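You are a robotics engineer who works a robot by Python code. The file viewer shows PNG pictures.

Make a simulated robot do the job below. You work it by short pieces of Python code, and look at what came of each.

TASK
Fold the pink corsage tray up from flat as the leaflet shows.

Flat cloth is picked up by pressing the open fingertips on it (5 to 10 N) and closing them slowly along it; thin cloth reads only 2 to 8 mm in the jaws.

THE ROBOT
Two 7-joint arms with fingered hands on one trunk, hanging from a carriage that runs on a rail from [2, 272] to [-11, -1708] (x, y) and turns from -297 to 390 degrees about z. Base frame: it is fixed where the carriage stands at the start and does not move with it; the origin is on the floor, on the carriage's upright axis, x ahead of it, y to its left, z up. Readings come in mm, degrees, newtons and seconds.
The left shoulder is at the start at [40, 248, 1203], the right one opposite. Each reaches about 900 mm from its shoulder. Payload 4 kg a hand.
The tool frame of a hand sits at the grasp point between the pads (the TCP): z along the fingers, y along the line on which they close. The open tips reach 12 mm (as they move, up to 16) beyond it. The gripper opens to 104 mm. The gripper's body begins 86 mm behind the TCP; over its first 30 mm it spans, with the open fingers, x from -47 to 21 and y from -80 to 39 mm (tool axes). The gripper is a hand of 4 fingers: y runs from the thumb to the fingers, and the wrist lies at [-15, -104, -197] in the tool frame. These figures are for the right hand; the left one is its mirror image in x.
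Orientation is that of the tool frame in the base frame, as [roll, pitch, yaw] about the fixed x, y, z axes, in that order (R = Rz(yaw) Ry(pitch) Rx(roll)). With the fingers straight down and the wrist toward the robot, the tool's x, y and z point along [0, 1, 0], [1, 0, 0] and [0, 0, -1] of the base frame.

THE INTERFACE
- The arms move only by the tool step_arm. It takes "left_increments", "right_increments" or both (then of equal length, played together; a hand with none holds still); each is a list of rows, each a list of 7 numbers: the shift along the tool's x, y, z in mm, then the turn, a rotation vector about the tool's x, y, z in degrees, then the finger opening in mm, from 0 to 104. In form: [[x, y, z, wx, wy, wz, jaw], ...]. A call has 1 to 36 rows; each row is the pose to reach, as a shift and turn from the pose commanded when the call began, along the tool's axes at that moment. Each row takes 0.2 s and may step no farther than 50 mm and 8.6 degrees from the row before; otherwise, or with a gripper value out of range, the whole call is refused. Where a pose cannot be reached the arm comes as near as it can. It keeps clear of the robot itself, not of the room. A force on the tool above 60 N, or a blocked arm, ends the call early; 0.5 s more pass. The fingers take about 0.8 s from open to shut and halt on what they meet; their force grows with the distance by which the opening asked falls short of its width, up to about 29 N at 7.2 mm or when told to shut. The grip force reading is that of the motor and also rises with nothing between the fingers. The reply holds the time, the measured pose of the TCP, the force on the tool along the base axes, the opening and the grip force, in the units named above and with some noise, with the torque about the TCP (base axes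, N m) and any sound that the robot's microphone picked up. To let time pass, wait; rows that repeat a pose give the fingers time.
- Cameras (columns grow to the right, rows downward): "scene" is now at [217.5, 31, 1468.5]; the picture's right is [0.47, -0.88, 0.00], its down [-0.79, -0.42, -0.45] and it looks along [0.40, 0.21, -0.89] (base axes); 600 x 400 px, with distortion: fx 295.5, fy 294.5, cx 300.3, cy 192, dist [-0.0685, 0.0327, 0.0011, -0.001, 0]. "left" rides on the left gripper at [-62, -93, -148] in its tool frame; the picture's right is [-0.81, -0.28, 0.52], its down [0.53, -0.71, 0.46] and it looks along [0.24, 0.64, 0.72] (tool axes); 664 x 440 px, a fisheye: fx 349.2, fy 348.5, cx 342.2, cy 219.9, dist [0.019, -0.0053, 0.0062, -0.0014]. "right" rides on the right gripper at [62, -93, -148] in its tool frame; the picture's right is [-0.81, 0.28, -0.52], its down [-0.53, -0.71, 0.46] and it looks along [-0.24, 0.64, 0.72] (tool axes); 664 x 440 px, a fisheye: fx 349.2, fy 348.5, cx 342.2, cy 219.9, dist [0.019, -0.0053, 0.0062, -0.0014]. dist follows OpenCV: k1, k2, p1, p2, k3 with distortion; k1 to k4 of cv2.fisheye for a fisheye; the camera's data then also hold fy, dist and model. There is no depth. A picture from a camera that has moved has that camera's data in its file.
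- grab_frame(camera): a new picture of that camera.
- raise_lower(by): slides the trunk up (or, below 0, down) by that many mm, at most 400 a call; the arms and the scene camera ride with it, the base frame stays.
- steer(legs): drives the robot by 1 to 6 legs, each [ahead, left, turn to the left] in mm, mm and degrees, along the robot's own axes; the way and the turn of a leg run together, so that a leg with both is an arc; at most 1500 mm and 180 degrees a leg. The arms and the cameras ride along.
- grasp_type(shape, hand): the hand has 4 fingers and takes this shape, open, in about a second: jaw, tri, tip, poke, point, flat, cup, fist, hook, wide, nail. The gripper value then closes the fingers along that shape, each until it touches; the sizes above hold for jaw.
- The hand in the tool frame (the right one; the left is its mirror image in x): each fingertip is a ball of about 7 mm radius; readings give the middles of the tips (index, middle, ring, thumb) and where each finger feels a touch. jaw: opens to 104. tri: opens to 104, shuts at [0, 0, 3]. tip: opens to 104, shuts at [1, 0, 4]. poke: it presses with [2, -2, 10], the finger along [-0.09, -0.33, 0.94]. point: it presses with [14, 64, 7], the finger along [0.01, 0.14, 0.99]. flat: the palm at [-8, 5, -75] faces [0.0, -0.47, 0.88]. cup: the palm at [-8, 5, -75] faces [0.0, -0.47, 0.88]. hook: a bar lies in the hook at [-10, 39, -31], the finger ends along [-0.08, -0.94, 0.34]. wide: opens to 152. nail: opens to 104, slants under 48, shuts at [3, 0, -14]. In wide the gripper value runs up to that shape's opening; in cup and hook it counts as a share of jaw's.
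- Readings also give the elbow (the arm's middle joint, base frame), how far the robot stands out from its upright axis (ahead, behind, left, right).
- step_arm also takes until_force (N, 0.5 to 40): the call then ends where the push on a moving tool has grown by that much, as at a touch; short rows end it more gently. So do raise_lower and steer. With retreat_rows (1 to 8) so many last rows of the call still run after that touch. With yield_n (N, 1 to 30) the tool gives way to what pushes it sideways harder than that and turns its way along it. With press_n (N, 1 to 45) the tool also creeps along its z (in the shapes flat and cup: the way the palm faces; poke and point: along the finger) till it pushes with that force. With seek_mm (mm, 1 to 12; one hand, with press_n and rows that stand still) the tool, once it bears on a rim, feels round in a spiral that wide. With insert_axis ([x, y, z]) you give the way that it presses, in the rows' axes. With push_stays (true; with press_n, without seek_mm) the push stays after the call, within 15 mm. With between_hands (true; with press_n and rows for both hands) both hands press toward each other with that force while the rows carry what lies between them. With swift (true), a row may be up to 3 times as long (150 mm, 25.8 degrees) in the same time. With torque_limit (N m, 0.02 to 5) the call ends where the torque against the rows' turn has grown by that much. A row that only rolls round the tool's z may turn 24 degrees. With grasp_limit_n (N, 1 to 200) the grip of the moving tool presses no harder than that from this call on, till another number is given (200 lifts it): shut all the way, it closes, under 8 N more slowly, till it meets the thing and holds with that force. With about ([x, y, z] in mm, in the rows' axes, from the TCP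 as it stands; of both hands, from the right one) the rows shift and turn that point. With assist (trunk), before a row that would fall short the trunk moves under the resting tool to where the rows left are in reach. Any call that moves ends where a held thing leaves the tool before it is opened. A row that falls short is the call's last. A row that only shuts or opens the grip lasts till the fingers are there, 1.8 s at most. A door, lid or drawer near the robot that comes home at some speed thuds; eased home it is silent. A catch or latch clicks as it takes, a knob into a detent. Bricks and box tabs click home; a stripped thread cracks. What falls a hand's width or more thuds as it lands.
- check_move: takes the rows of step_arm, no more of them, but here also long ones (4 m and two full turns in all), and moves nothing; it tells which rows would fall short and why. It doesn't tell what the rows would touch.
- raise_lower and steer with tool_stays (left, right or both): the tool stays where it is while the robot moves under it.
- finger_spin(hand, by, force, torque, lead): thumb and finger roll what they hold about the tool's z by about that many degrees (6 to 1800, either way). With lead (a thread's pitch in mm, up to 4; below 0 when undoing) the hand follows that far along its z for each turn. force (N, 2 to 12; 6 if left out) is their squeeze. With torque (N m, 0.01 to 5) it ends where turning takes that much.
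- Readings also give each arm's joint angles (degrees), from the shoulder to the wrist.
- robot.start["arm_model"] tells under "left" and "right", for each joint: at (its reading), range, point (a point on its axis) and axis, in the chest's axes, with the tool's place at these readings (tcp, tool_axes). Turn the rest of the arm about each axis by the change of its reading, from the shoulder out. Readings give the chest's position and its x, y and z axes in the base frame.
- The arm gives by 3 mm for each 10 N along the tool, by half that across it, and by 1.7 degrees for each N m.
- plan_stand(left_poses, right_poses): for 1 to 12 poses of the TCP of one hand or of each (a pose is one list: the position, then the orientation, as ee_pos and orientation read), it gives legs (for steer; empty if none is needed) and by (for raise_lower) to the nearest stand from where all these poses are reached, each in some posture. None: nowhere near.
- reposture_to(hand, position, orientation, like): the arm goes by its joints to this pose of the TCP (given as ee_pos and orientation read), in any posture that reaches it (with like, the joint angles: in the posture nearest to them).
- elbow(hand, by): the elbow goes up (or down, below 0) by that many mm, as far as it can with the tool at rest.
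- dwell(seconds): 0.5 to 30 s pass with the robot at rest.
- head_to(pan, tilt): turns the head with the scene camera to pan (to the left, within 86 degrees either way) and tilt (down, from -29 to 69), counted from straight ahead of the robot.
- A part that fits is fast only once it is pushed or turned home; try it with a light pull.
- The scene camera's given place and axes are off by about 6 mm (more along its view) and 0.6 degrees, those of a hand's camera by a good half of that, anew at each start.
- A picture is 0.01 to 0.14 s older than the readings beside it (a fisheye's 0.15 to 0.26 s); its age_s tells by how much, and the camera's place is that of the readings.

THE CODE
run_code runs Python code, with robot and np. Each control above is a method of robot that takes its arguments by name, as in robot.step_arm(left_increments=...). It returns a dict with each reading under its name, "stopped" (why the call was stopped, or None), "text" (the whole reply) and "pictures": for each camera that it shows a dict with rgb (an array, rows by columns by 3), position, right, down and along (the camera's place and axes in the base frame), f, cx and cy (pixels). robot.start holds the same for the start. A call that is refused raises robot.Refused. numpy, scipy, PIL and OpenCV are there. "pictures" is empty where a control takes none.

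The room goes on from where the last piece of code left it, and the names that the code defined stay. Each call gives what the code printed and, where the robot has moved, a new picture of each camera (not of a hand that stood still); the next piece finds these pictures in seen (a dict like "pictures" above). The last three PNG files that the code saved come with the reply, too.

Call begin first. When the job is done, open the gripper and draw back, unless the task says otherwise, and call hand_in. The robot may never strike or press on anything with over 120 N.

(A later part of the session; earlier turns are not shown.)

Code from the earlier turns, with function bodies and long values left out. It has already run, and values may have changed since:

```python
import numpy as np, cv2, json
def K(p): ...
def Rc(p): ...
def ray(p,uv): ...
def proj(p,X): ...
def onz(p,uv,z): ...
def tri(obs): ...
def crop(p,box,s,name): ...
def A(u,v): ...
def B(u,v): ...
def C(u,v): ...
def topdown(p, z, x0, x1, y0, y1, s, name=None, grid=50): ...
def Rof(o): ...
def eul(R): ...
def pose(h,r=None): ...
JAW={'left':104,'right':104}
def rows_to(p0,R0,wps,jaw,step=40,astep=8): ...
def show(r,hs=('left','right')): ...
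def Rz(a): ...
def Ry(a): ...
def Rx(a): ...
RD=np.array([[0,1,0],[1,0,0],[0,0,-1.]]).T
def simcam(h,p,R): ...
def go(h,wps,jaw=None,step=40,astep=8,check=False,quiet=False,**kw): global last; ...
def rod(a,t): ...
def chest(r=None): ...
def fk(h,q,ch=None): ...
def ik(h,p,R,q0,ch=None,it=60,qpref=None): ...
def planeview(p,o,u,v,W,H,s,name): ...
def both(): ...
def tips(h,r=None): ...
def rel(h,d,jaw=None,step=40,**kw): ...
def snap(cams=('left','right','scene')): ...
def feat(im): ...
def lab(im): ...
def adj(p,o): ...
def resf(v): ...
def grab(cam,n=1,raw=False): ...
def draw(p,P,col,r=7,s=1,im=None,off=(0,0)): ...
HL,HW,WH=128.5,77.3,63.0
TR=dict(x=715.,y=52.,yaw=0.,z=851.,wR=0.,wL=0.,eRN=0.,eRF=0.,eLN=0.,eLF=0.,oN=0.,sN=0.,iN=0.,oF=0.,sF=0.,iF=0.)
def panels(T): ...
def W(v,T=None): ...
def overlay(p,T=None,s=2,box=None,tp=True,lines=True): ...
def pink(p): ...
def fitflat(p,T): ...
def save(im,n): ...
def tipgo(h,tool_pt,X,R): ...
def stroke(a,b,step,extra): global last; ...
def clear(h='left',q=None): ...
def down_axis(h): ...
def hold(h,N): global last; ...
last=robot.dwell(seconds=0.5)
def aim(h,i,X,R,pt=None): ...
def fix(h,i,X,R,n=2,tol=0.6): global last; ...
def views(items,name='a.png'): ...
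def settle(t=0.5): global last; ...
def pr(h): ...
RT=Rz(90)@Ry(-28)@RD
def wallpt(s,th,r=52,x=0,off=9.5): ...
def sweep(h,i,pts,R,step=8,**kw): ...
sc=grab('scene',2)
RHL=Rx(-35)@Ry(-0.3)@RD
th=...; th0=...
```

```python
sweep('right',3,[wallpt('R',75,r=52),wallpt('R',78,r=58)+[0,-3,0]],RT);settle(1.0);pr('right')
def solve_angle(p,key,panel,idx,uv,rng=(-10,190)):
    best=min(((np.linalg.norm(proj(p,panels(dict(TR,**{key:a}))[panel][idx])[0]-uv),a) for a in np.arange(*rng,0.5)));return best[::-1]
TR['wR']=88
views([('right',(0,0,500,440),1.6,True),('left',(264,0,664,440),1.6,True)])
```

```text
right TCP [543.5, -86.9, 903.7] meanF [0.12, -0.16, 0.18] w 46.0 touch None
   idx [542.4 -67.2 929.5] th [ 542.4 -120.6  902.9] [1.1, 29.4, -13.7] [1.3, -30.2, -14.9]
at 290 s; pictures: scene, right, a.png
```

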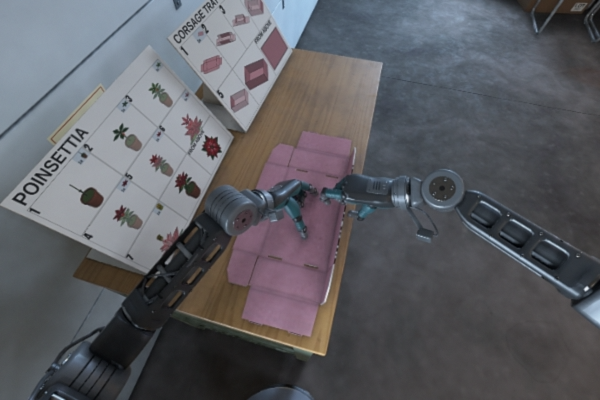

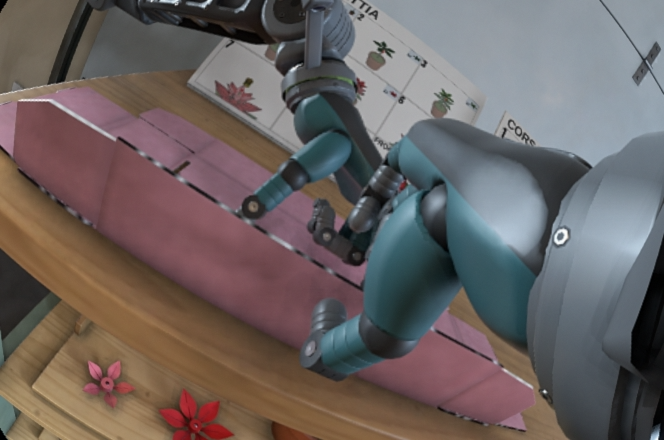

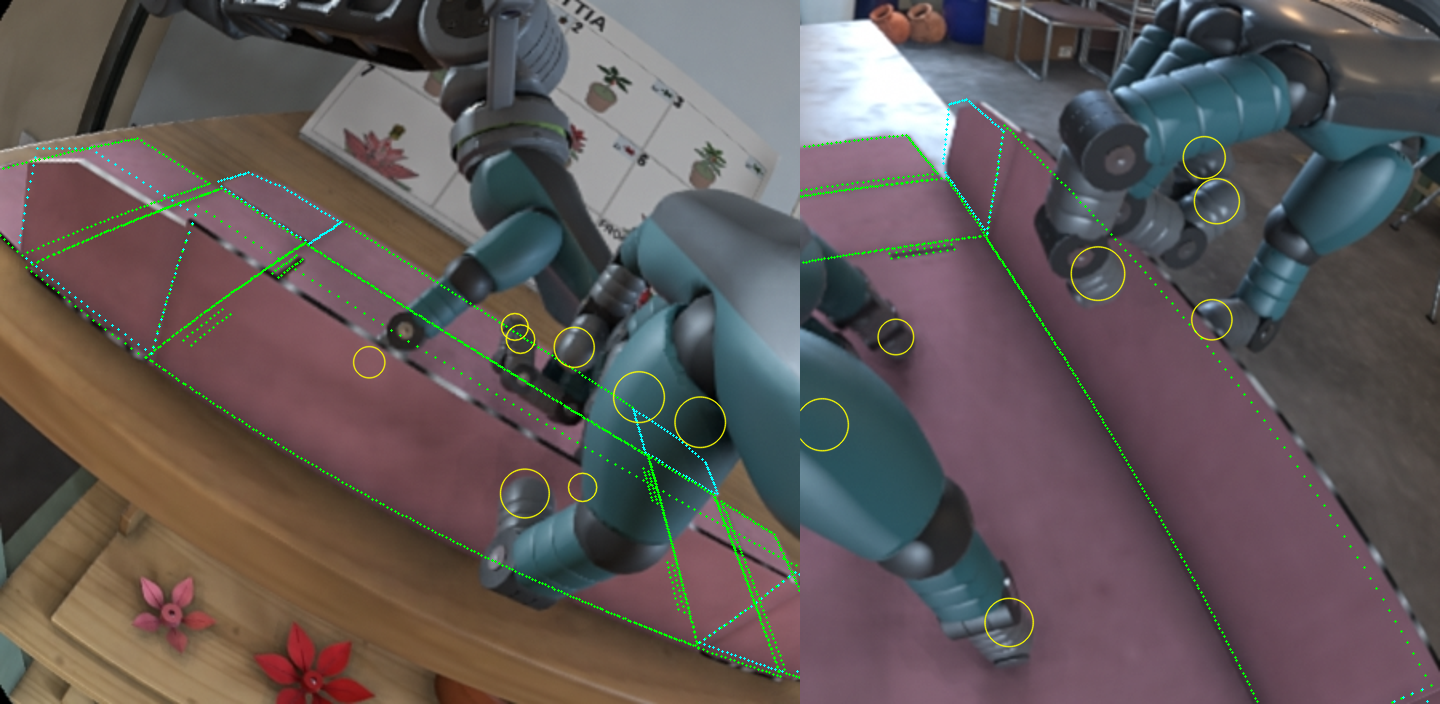

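```python
def fan(p,key,panel,edge,angs,s=2,box=None):
    H,Wd=p['rgb'].shape[:2];box=box or (0,0,Wd,H);im=overlay(p,s=s,box=box,lines=True,tp=False)
    cols=[(255,0,0),(255,160,0),(255,255,255),(0,160,255),(0,0,255)]
    for a,c in zip(angs,cols):
        v=panels(dict(TR,**{key:a}))[panel];u=(proj(p,np.linspace(v[edge[0]],v[edge[1]],40))-box[:2]+.5)*s
        for q in u: cv2.circle(im,(int(q[0]),int(q[1])),1,c,-1)
    return im
sweep('right',3,[wallpt('R',a,r=50) for a in np.arange(80,120,3.25)],RT,step=4);settle(1.0);pr('right')
sweep('right',3,[wallpt('R',a,r=52) for a in (110,100,90,80)],RT,step=4);settle(2.0);pr('right')
TR['wR']=90
save(np.hstack([fan(grab('right',2),'wR','wR',(2,3),(80,85,90,95,100),2.5,(0,40,340,340)),fan(grab('left',2),'wR','wR',(2,3),(80,85,90,95,100),2.5,(340,40,664,340))]),'a.png')
```

```text
right TCP [546.5, -47.3, 901.6] meanF [-0.19, -3.91, 0.93] w 46.4 touch [None, None, None, [-1.9, -25.9, -5.7]]
   idx [545.4 -27.7 927.4] th [546.1 -82.9 900.7] [1.1, 29.4, -13.7] [0.4, -31.9, -15.8]
right TCP [542.8, -78.1, 899.8] meanF [0.12, 0.0, 0.1] w 46.0 touch None
   idx [541.6 -58.6 925.7] th [ 542.4 -113.7  898.7] [1.1, 29.4, -13.7] [0.4, -31.9, -15.8]
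at 302 s; pictures: scene, right, a.png
```

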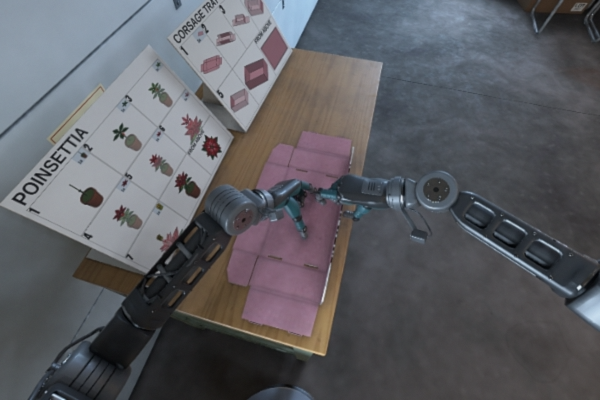

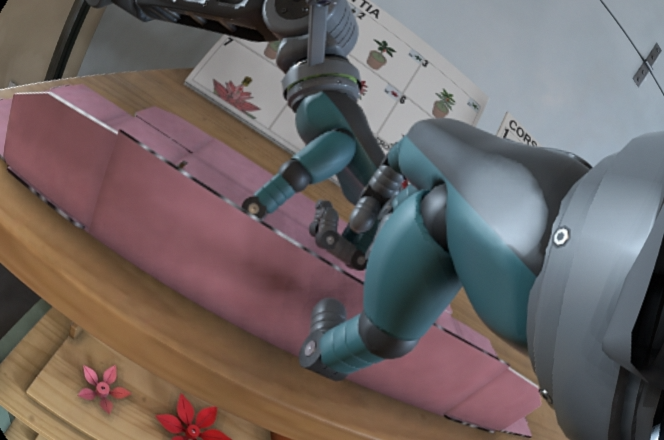

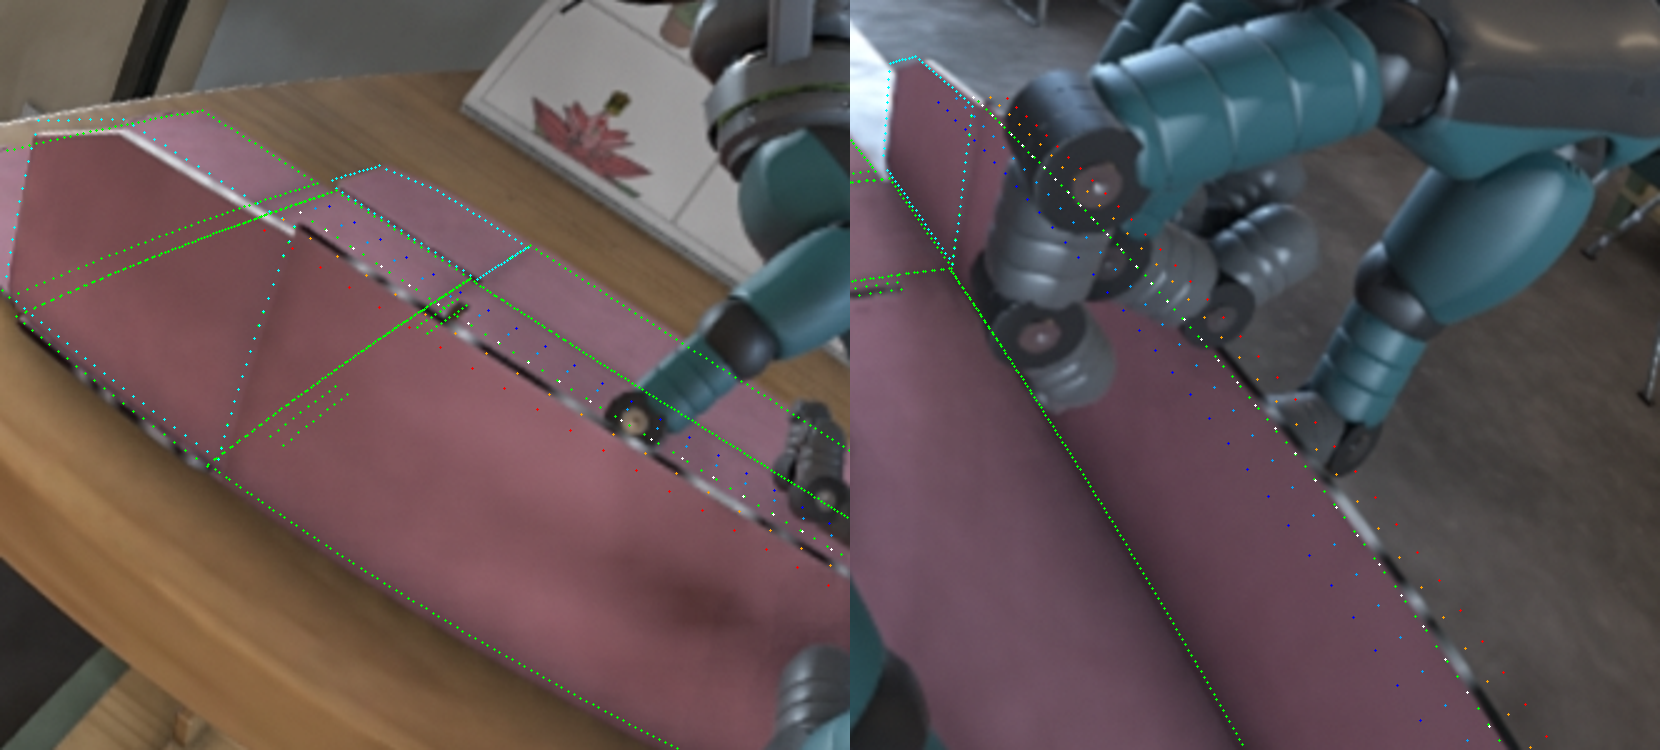

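```python
TR['wR']=88
rel('right',[0,-4,45],quiet=True)
rel('left',[0,5,15],quiet=True);go('left',[([520,90,960],RD)],quiet=True);settle()
RJR=Rz(90)@RD
go('right',[(W([0,-HW-2,105]),RJR)],quiet=True)
last=robot.grasp_type(shape='jaw',hand='right');JAW['right']=104
last=robot.grasp_type(shape='nail',hand='left');JAW['left']=46
go('right',[pose('right')],jaw=40,quiet=True);settle()
sc=grab('scene',2);fitflat(sc,TR)
RTL=Rz(-90)@Ry(-28)@RD
go('left',[aim('left',3,[540,90,940],RTL,np.array([-1,-30.7,-14.5]))],check=True)
go('right',[(W([3,-HW-1.5,48]),RJR)],step=8,until_force=3);settle();pr('right')
```

```text
tray [541.8 -18.3   1. ]
every row is in reach
left fingertips at the last pose, as now bent (base frame): [[540.0, 6.0, 967.0], [549.0, 83.0, 981.0], [565.0, 90.0, 986.0], [540.0, 109.0, 911.0]]
right [547.1, -96.0, 899.5] [179.9, 0.0, 179.9] F [0.4, 0.3, 0.8] w 39.5 g 0.0 el [393.9, -506.7, 1145.6]
  > right joints allow a turn about the tool's z of: [190.0, -140.0]
right TCP [547.3, -96.0, 899.8] meanF [-0.11, -0.25, 0.2] w 39.5 touch None
   idx [540.9 -69.4 895.5] th [ 547.7 -123.5  896.7] [6.4, 26.6, 4.3] [-0.4, -27.5, 3.1]
at 319 s; pictures: scene, right, left
```

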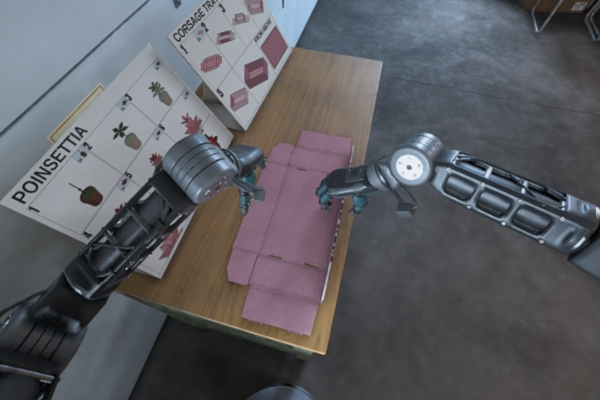

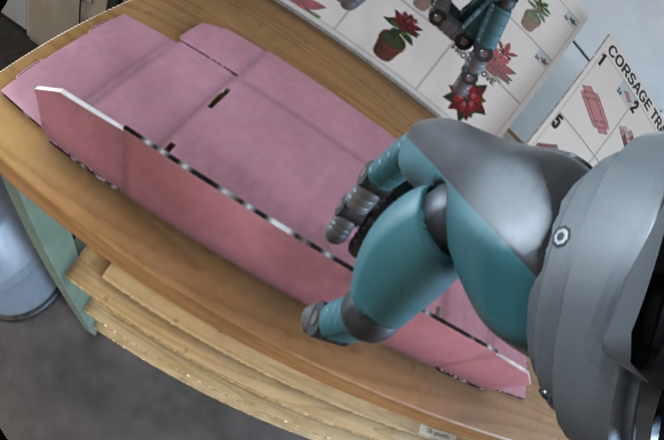

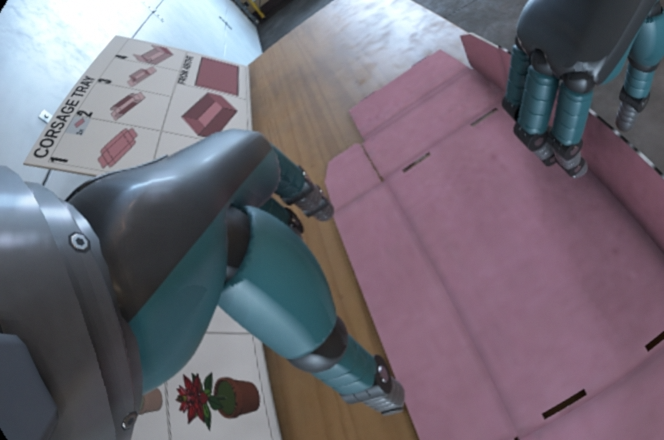

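```python
go('right',[pose('right')]*3,jaw=0,grasp_limit_n=12);settle();pr('right');print(last['right_fingertips'])
def rot_about(p,R,c,Rw): return (c+Rw@(p-c),Rw@R)
p,R=pose('right');c=W([0,-HW-1.5,-2]);PIN=(p,R)
go('right',[rot_about(p,R,c,Rx(a)) for a in (4,8,12,16)],astep=2);settle();pr('right')
views([('right',(0,0,500,440),1.6,True),('left',(264,0,664,440),1.6,True)])
```

```text
right [547.4, -95.9, 899.8] [179.8, 0.0, 179.9] F [0.0, -0.2, -0.1] w 0.0 g 11.9 el [393.9, -506.7, 1145.6]
  > right_touch: [[6.8, 1.0, 5.1], [-11.9, -0.6, 2.9], [-27.1, -1.2, 1.0], [0.9, -3.2, 1.9]]
  > right joints allow a turn about the tool's z of: [190.0, -140.0]
right TCP [547.3, -96.0, 899.8] meanF [-0.32, 0.28, -0.28] w 0.0 touch [[4.4, 0.7, 4.2], [-11.2, 0.1, 2.8], [-27.3, -1.7, 0.4], [-0.2, -2.9, 2.6]]
   idx [541.6 -90.8 895.6] th [ 546.  -103.4  897.2] [5.7, 5.2, 4.2] [1.3, -7.4, 2.6]
[[5.7, 5.2, 4.2], [-10.9, 4.8, 3.0], [-26.7, 4.0, 0.1], [1.3, -7.4, 2.6]]
right [547.5, -111.3, 898.1] [164.1, 0.2, -179.9] F [-0.8, -1.7, 2.0] w 0.0 g 12.3 el [363.6, -552.0, 1113.9]
  > right_touch: [[4.5, 1.0, 3.7], [-10.8, -0.8, 3.4], [-27.1, -1.6, -0.2], [-0.6, -3.1, 2.5]]
  > right joints allow a turn about the tool's z of: [20.0, -140.0]
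right TCP [547.7, -111.2, 898.1] meanF [-0.82, -0.55, 1.63] w 0.0 touch [[4.1, 0.8, 4.2], [-10.5, -0.8, 2.9], [-27.1, -1.7, -0.3], [-0.1, -3.8, 2.3]]
   idx [ 542.7 -103.7  895.3] th [ 547.7 -117.9  892.8] [5.0, 6.5, 4.7] [0.0, -7.9, 3.3]
at 328 s; pictures: scene, right, a.png
```

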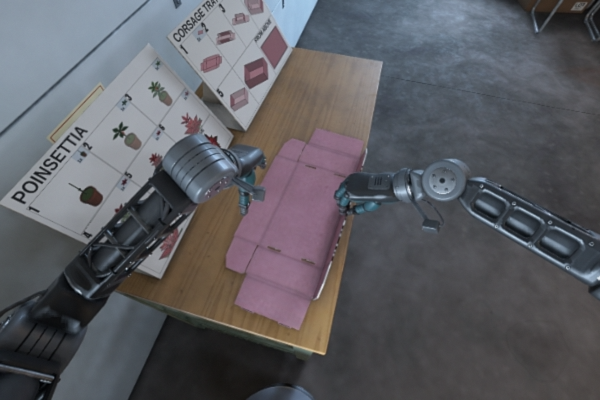

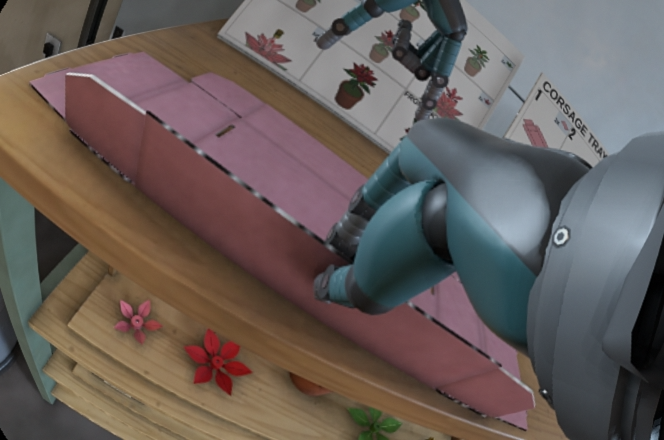

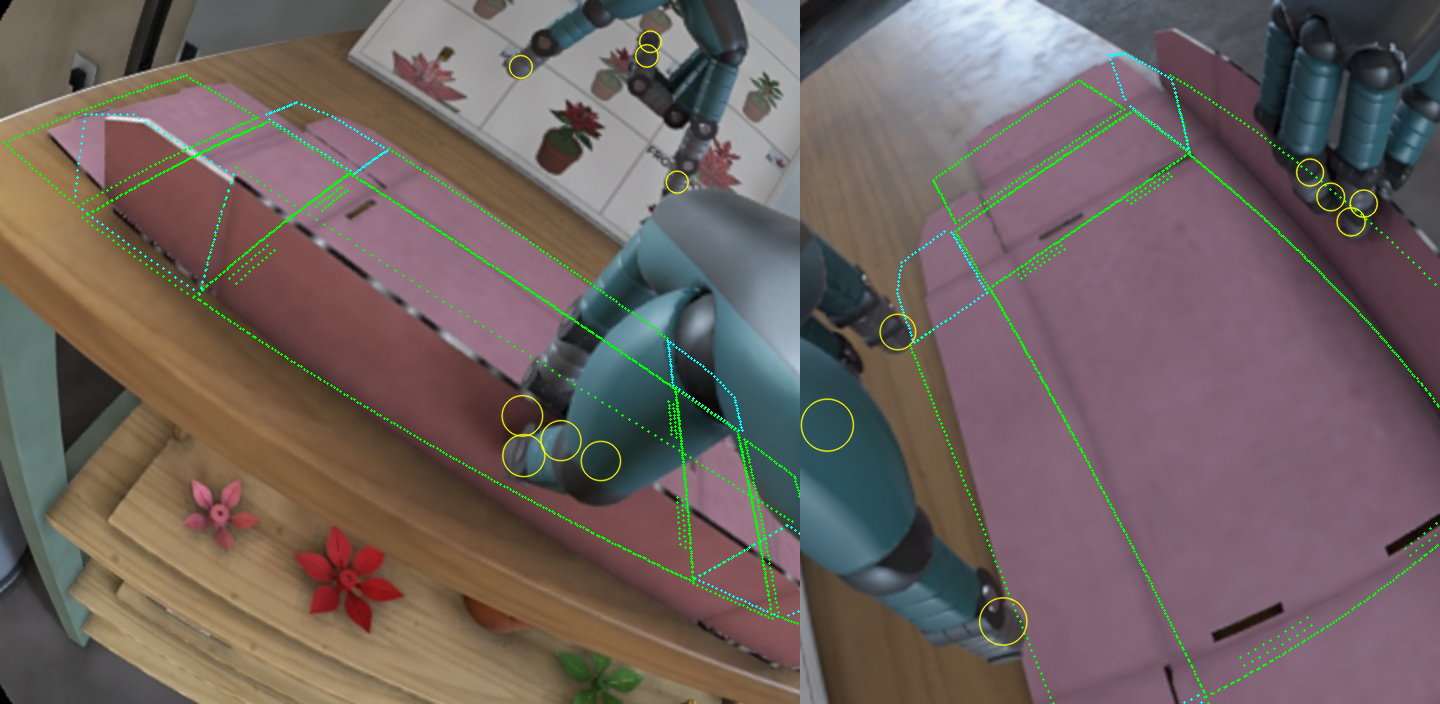

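```python
TR.update(roll=0.,pitch=0.)
_pan0=panels
def panels(T):
    P=_pan0(dict(T,x=0,y=0,z=0,yaw=0));R=Rz(T['yaw'])@Ry(T['pitch']);Rr=Rx(T['roll']);c=np.array([0,-HW,0]);t=np.array([T['x'],T['y'],T['z']])
    return {k:((v-c)@Rr.T+c)@R.T+t for k,v in P.items()}
def cls(p):
    f=cv2.GaussianBlur(p['rgb'].astype(np.float32),(0,0),0.6)+1;rg=f[...,0]/f[...,1];bg=f[...,2]/f[...,1]
    pk=(rg>1.17)&(bg>0.88);wd=(rg>1.12)&(bg<0.82)
    return np.where(pk,1.,np.where(wd,-1.,-0.12)).astype(np.float32)
from scipy.optimize import minimize
def fit(pics,keys,T=None,it=2,verbose=True):
    T=TR if T is None else T;C=[cv2.resize(cls(p),None,fx=2,fy=2) for p in pics]
    wts=[4. if p['model']!='fisheye' else 1. for p in pics]
    def score(v):
        t=dict(T,**dict(zip(keys,v)));P=[q for k,q in panels(t).items() if k[:4]!='slot'];s=0
        Q=[np.vstack([np.linspace(a,b,8,endpoint=False) for a,b in zip(q,np.roll(q,-1,0))]) for q in P];n=np.cumsum([len(q) for q in Q])[:-1];Q=np.vstack(Q)
        for p,c,w in zip(pics,C,wts):
            U=np.split((np.clip(proj(p,Q),-3000,3000)+.25)*2*16,n);im=np.zeros(c.shape,np.uint8)
            for u in U: cv2.fillPoly(im,[u.astype(np.int32)],1,cv2.LINE_8,4)
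            s+=w*c[im>0].sum()
        return -s
    v=np.array([T[k] for k in keys],float)
    d=np.array([{'x':5,'y':5,'z':3,'yaw':2,'roll':3,'pitch':2}.get(k,10) for k in keys],float)
    for i in range(it):
        r=minimize(score,v,method='Nelder-Mead',options=dict(initial_simplex=np.vstack([v,v+np.diag(d*(-0.6)**i)]),xatol=.2,fatol=5,maxfev=500));v=r.x
    T.update({k:float(a) for k,a in zip(keys,v)})
    if verbose: print({k:round(T[k],1) for k in keys})
def three(): return [grab(c,2) for c in ('scene','right','left')]
def tri_view(P,name='a.png',lines=True,sbox=None):
    c=proj(P[0],[TR['x'],TR['y'],870])[0].astype(int);sbox=sbox or (c[0]-110,c[1]-115,c[0]+110,c[1]+115)
    a=overlay(P[0],s=880/(sbox[3]-sbox[1]),box=sbox,lines=lines)[:880];b=np.vstack([overlay(P[1],s=1,lines=lines),overlay(P[2],s=1,lines=lines)])
    a=np.pad(a,((0,880-a.shape[0]),(0,0),(0,0)));save(np.hstack([a,b]),name)
P=three();TR.update(yaw=-5,y=-28);fit(P,['x','y','yaw','roll','wR','wL']);tri_view(P)
```

```text
{'x': 551.6, 'y': -26.4, 'yaw': -5.8, 'roll': 1.2, 'wR': 80.2, 'wL': 0.6}
at 331 s; pictures: a.png
```

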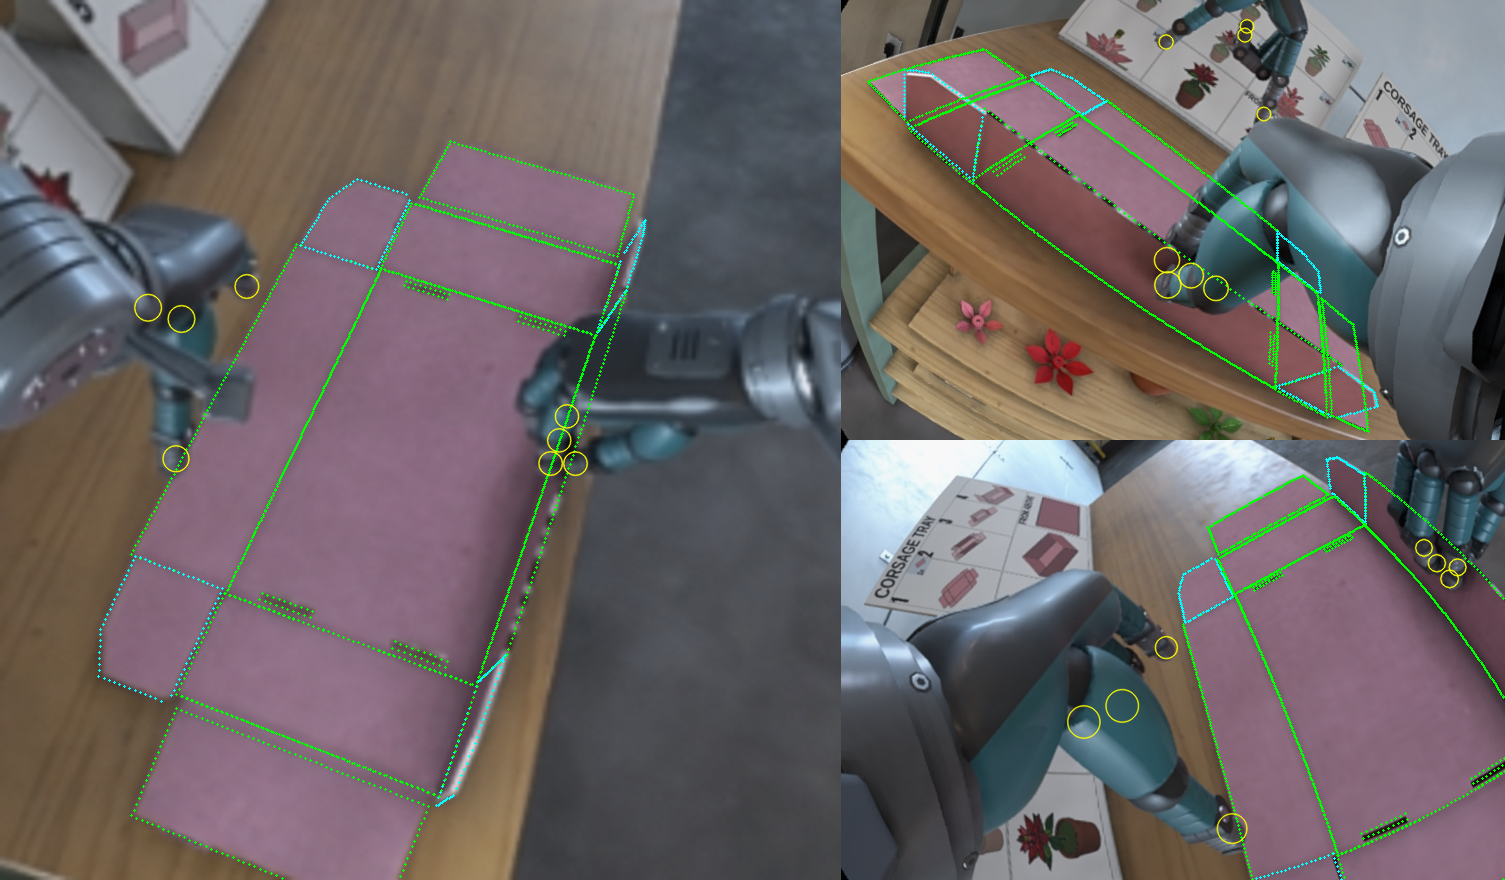

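```python
p,R=pose('right')
p1,R1=rot_about(p,R,p,Rz(5.5));p1=p1+[-6,0,0]
c=np.array([p1[0],TR['y']-HW-1.5,849.5])
go('right',[(p1,R1)]+[rot_about(p1,R1,c,Rx(a)) for a in (4,8,13)],astep=2);settle();pr('right')
P=three();TR.update(yaw=0,x=540,roll=9);fit(P,['x','y','yaw','roll','wR','z']);tri_view(P)
```

```text
right [541.8, -123.2, 895.1] [150.9, 1.4, -174.8] F [-1.0, 0.7, 2.8] w 0.0 g 11.7 el [337.8, -565.2, 1078.0]
  > right_touch: [[6.2, 1.0, 4.2], [-9.9, -0.6, 1.5], [-25.9, -3.1, -1.1], [-0.4, -2.6, 3.8]]
  > right joints allow a turn about the tool's z of: [30.0, -130.0]
right TCP [541.8, -123.0, 895.2] meanF [-0.26, 0.05, 2.73] w 0.0 touch [[6.2, 1.0, 3.9], [-10.2, -0.7, 1.8], [-25.2, -3.0, -1.3], [0.7, -2.7, 4.0]]
   idx [ 535.2 -117.   895. ] th [ 542.5 -128.3  888.5] [6.0, 5.7, 3.2] [0.0, -7.9, 3.3]
{'x': 543.2, 'y': -27.9, 'yaw': -4.5, 'roll': 8.6, 'wR': 75.4, 'z': 850.0}
at 338 s; pictures: scene, right, a.png
```

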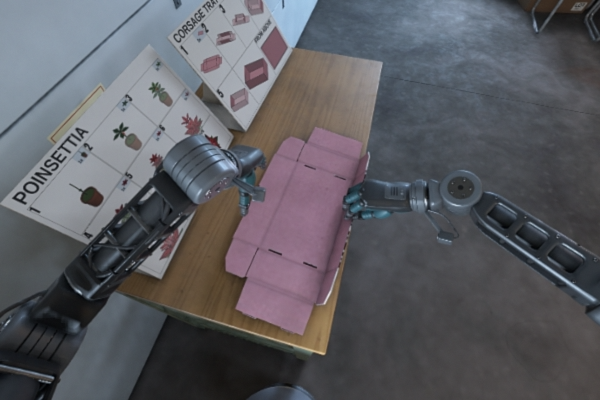

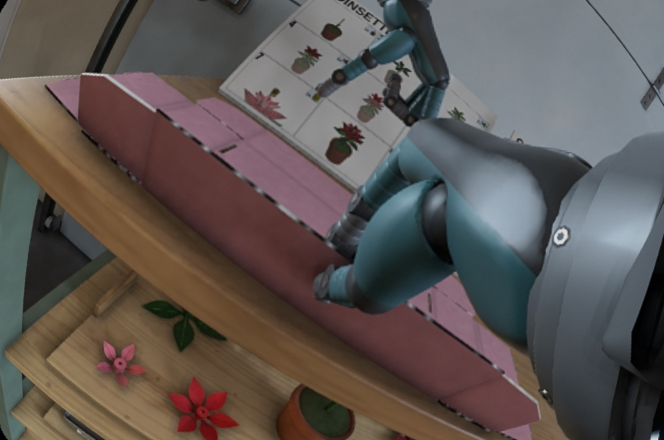

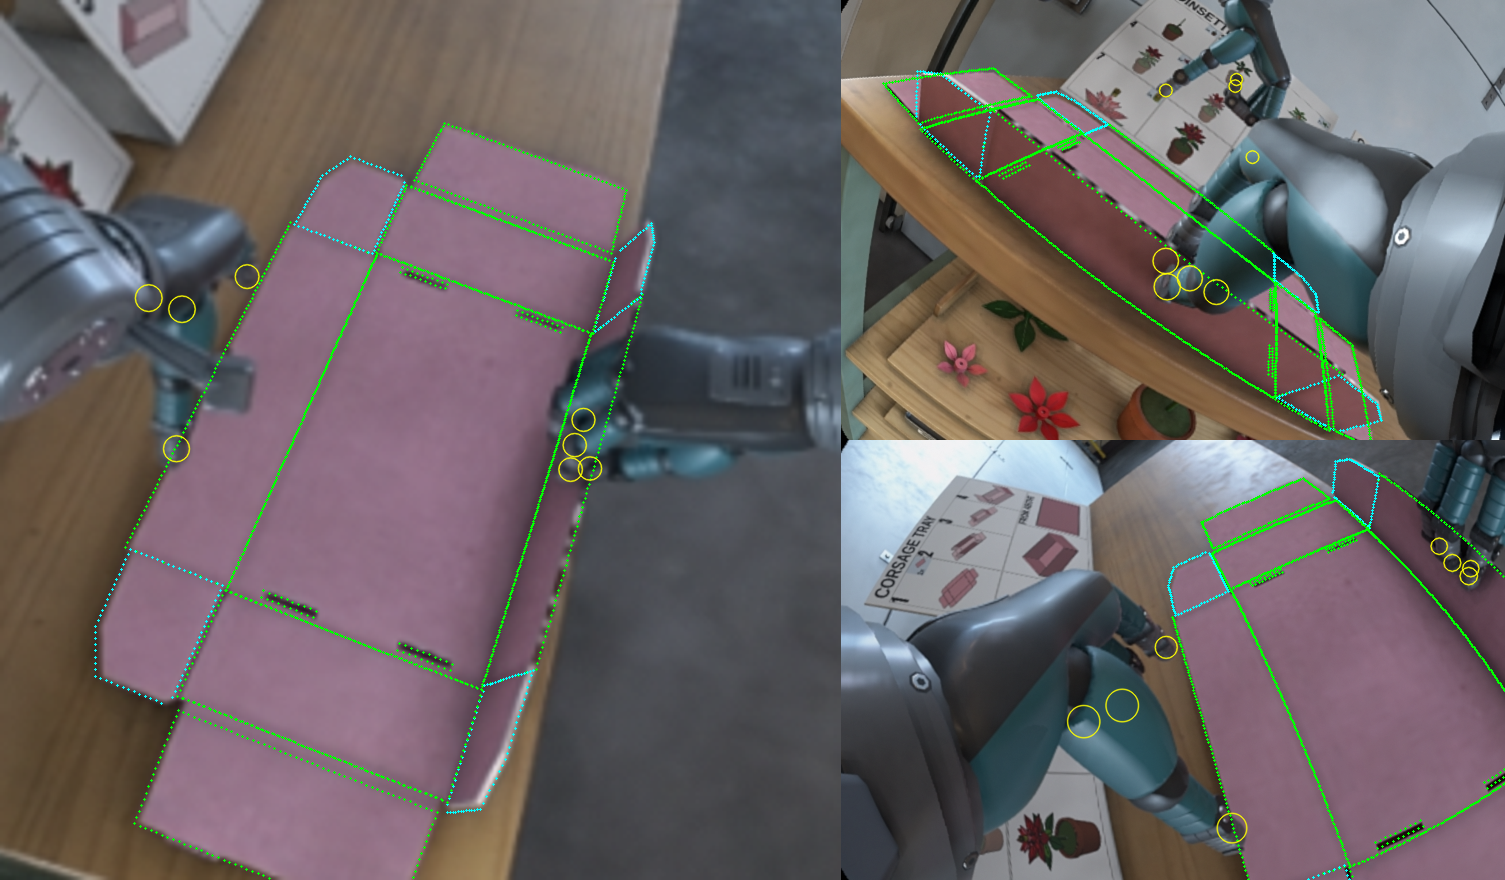

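```python
RTL=Rz(-60)@Ry(-20)@RD
go('left',[pose('left')],jaw=46,quiet=True);settle()
go('left',[aim('left',3,[540,110,935],RTL)],step=20,astep=6);settle();print(clear(),last['left_joint angles'])
for X in ([540,128,900],[540,128,865],[540,98,865]):
    p,R=aim('left',3,X,RTL);q,e=ik('left',p,R,last['left_joint angles']);print(X,e,clear('left',q),fk('left',q)[2][[3,5]].ravel())
```

```text
left [555.5, 81.5, 931.9] [159.8, 0.1, 29.7] F [0.1, 0.0, 0.5] w 45.7 g 0.1 el [144.4, 290.6, 1014.2]
  > right_touch: [[5.6, 1.5, 3.5], [-10.2, -1.4, 2.3], [-26.6, -4.6, -1.5], [-0.5, -2.9, 3.7]]
  > left joints allow a turn about the tool's z of: [130.0, -140.0]
71 [42.4, 29.9, -36.3, 83.8, 88.5, -65.2, -50.8]
[540, 128, 900] 0.015247527985570997 58 [ 139.2  290.6 1003.3  487.   249.3 1046.1]
[540, 128, 865] 0.11534396307940405 52 [ 136.1  282.7  993.8  486.9  249.3 1011.1]
[540, 98, 865] 0.08505494886793709 66 [ 139.2  274.6  989.3  486.9  219.3 1011.1]
at 345 s; pictures: scene, left
```

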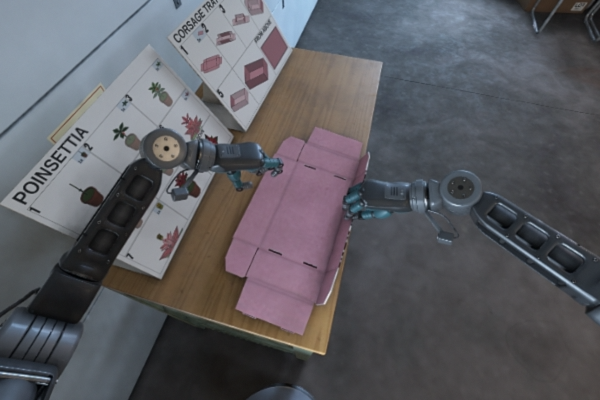

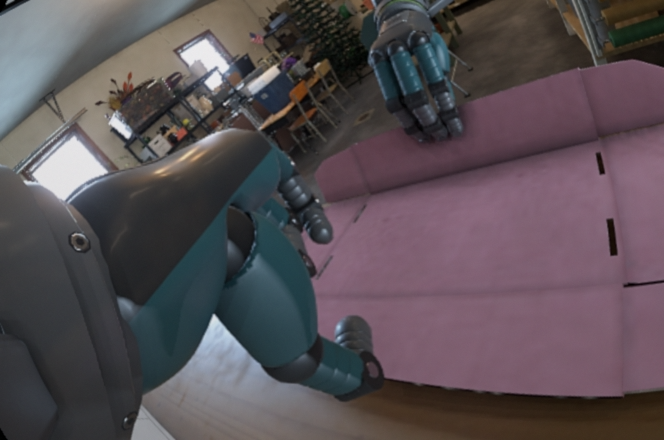

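```python
RTL=Rz(-48)@Ry(-20)@RD
go('left',[aim('left',3,[540,110,935],RTL)],step=20,astep=6,quiet=True)
last=robot.elbow(hand='left',by=130);settle();print(clear(),last['left_joint angles'],last['left_elbow'])
for X in ([540,128,900],[540,128,865],[540,98,865]):
    p,R=aim('left',3,X,RTL);q,e=ik('left',p,R,last['left_joint angles']);print(X,e,clear('left',q),fk('left',q)[2][[3,5]].ravel())
go('left',[aim('left',3,[540,128,905],RTL)],step=10);settle();print(clear())
```

```text
80 [71.8, 46.5, -84.5, 90.5, 108.9, -30.5, -38.0] [147.1, 364.5, 1132.3]
[540, 128, 900] 0.03522197305978105 64 [ 140.5  360.8 1115.9  462.9  235.6 1046.1]
[540, 128, 865] 0.19024600263899955 54 [ 141.7  353.1 1098.1  462.7  235.6 1011.1]
[540, 98, 865] 0.13561025604236676 67 [ 152.2  347.  1100.6  462.8  205.6 1011.1]
left [562.7, 103.0, 901.8] [159.9, 0.0, 42.0] F [-0.3, -0.3, 0.5] w 45.7 g 0.0 el [139.5, 361.6, 1117.2]
  > right_touch: [[5.4, 1.6, 3.5], [-9.5, -1.0, 1.6], [-25.6, -4.3, -1.5], [-1.4, -3.0, 3.8]]
  > left joints allow a turn about the tool's z of: [140.0, -10.0]
66
at 350 s; pictures: scene, left
```

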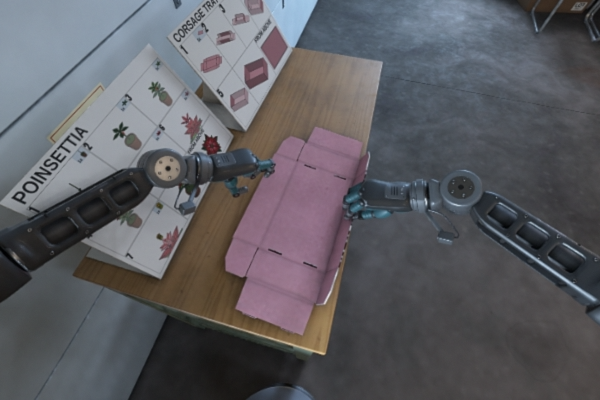

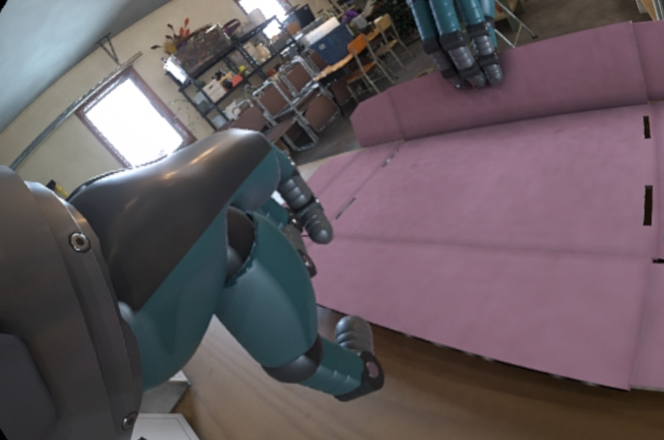

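```python
def swivel(h,q,ang,ch=None):
    p,R,pts,ax=fk(h,q,ch);q=np.array(q,float)
    for k in range(int(abs(ang)/3)):
        pp,RR,pts,ax=fk(h,q,ch);J=np.r_[np.cross(ax,pp-pts).T,200*ax.T];n=np.linalg.svd(J)[2][-1]
        if n[2]*(1 if h=='left' else 1)<0:n=-n
        q,e=ik(h,p,R,q+np.sign(ang)*3*n/abs(n).max(),ch)
    return q
p,R=aim('left',3,[540,128,865],RTL);q0,e=ik('left',p,R,last['left_joint angles'])
for a in (-60,-30,0,30,60,90,120):
    q=swivel('left',q0,a);print(a,clear('left',q),fk('left',q)[2][3],q)
```

```text
-60 72 [ 175.3  351.  1179.8] [  86.7   41.7 -116.5   83.5  162.   -18.   -81.8]
-30 64 [ 164.2  355.6 1155.6] [  80.    43.6 -106.4   83.5  143.5  -20.3  -68.5]
0 54 [ 141.2  352.6 1096.4] [ 62.6  44.4 -81.1  83.5 113.8 -29.5 -51.2]
30 50 [ 120.8  321.  1023.5] [ 43.   37.8 -51.   83.5  91.3 -44.1 -45.8]
60 67 [115.  240.2 952.4] [ 28.7  20.5 -21.2  83.5  69.6 -63.6 -49.8]
90 81 [144.2 107.3 931. ] [ 25.7  -6.6   8.7  83.5  42.5 -84.7 -64.4]
120 81 [173.3  41.6 956.8] [ 30.3 -21.   25.6  83.5  26.  -92.5 -75.9]
at 350 s; pictures: none, as the robot has not moved
```

```python
go('left',[aim('left',3,[540,100,935],RTL)],step=20,quiet=True)
last=robot.elbow(hand='left',by=-185);settle();print(clear(),last['left_joint angles'],last['left_elbow'])
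go('left',[aim('left',3,[540,126,905],RTL)],step=15,quiet=True);settle();print(clear(),last['left_elbow'])
if clear()>=70:
    go('left',[aim('left',3,[540,126,866],RTL)],step=5,until_force=3,quiet=True);settle();print(last['stopped'],clear(),last['left_elbow']);pr('left')
P=three();tri_view(P)
```

```text
105 [31.1, 16.7, -18.7, 91.3, 62.6, -71.2, -40.1] [130.1, 225.0, 956.9]
83 [125.3, 230.0, 953.2]
None 75 [119.9, 222.9, 945.5]
left TCP [563.9, 100.2, 864.4] meanF [-0.03, 0.34, -0.05] w 45.7 touch None
   idx [578.7  81.9 887.3] th [541.3 125.7 868.1] [-1.2, 29.8, -13.7] [0.2, -30.8, -14.9]
at 358 s; pictures: scene, left, a.png
```

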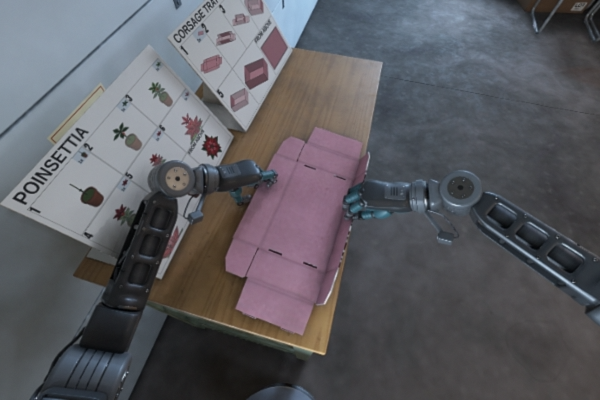

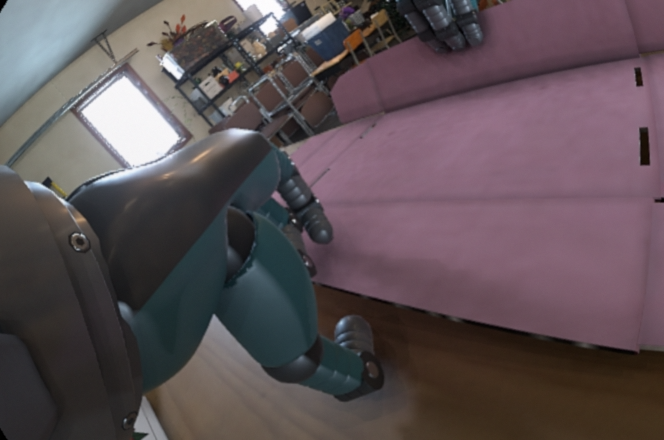

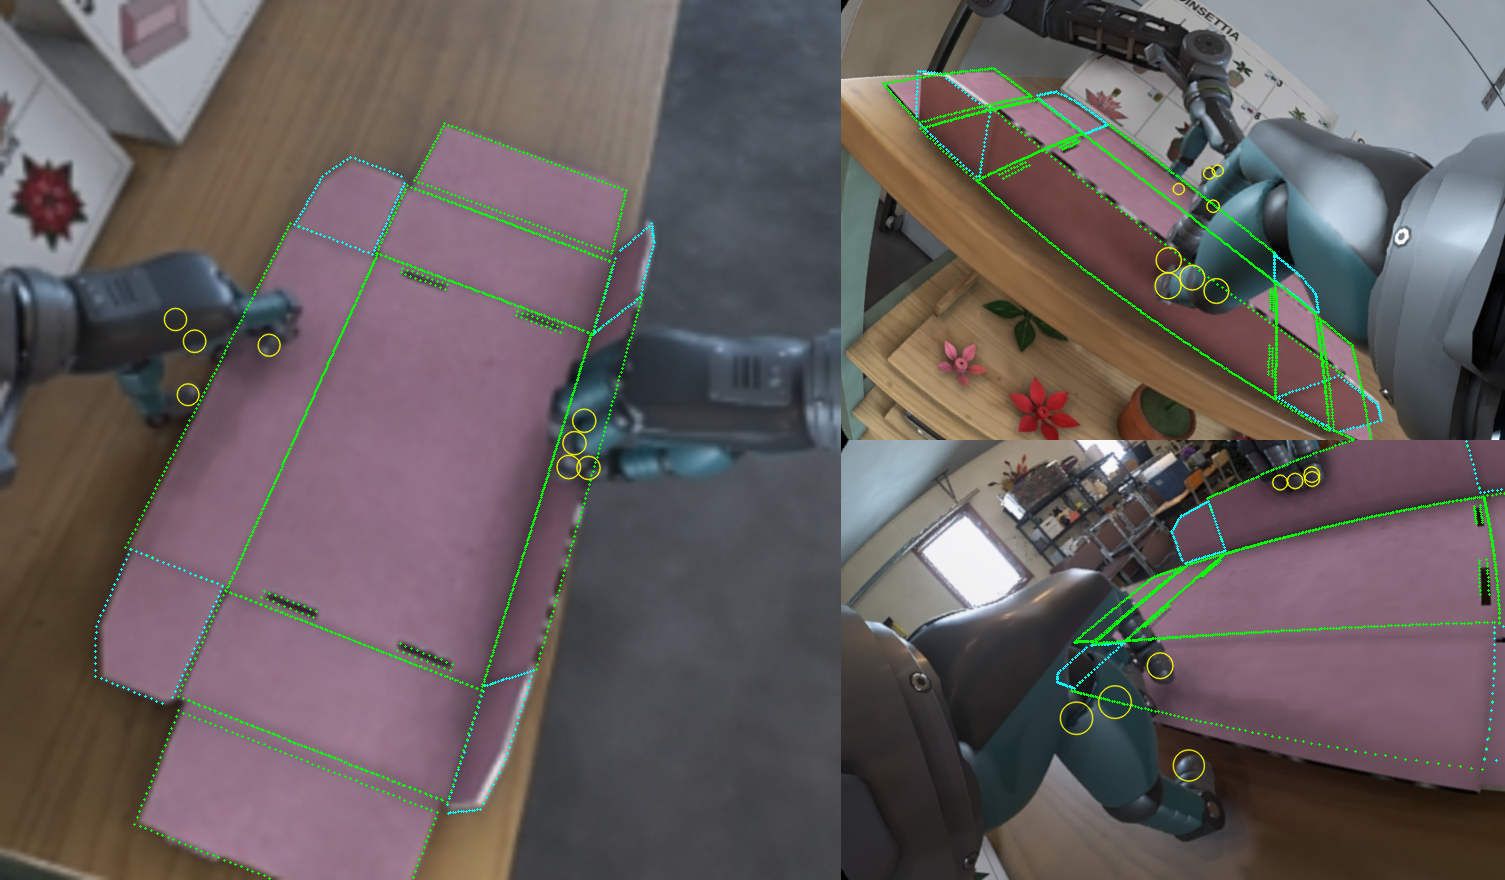

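```python
fit(P,['x','y','yaw','roll','wR','wL'])
print(panels(TR)['wL'])
RTL2=Rz(-48)@Ry(-26)@RD
go('left',[aim('left',3,[540,121,864],RTL2)],step=3,astep=2,until_force=2,quiet=True);settle();print(last['stopped'],clear());pr('left')
go('left',[aim('left',3,[543,97,864],RTL2)],step=3,until_force=1.5,quiet=True);settle();print(last['stopped'],clear());pr('left')
P=three();tri_view(P)
```

```text
{'x': 543.8, 'y': -26.4, 'yaw': -4.3, 'roll': 7.9, 'wR': 74.9, 'wL': -5.5}
[[423.5  58.8 871.2]
 [675.7  39.7 871.2]
 [680.5 102.4 873.8]
 [428.2 121.6 873.8]]
None 68
left TCP [562.3, 96.2, 862.3] meanF [-0.14, 0.18, 0.4] w 45.7 touch [None, None, None, [0.9, -56.3, -13.1]]
   idx [575.4  80.1 887.7] th [539.4 121.6 862.1] [-1.2, 29.8, -13.7] [0.2, -30.8, -14.9]
None 82
left TCP [565.9, 73.1, 864.0] meanF [-0.02, 1.18, -0.33] w 46.2 touch [None, None, None, [-3.5, -43.3, -32.4]]
   idx [578.8  56.9 889.4] th [542.4  97.8 863.2] [-1.2, 29.8, -13.7] [-1.0, -30.9, -14.3]
at 363 s; pictures: scene, left, a.png
```

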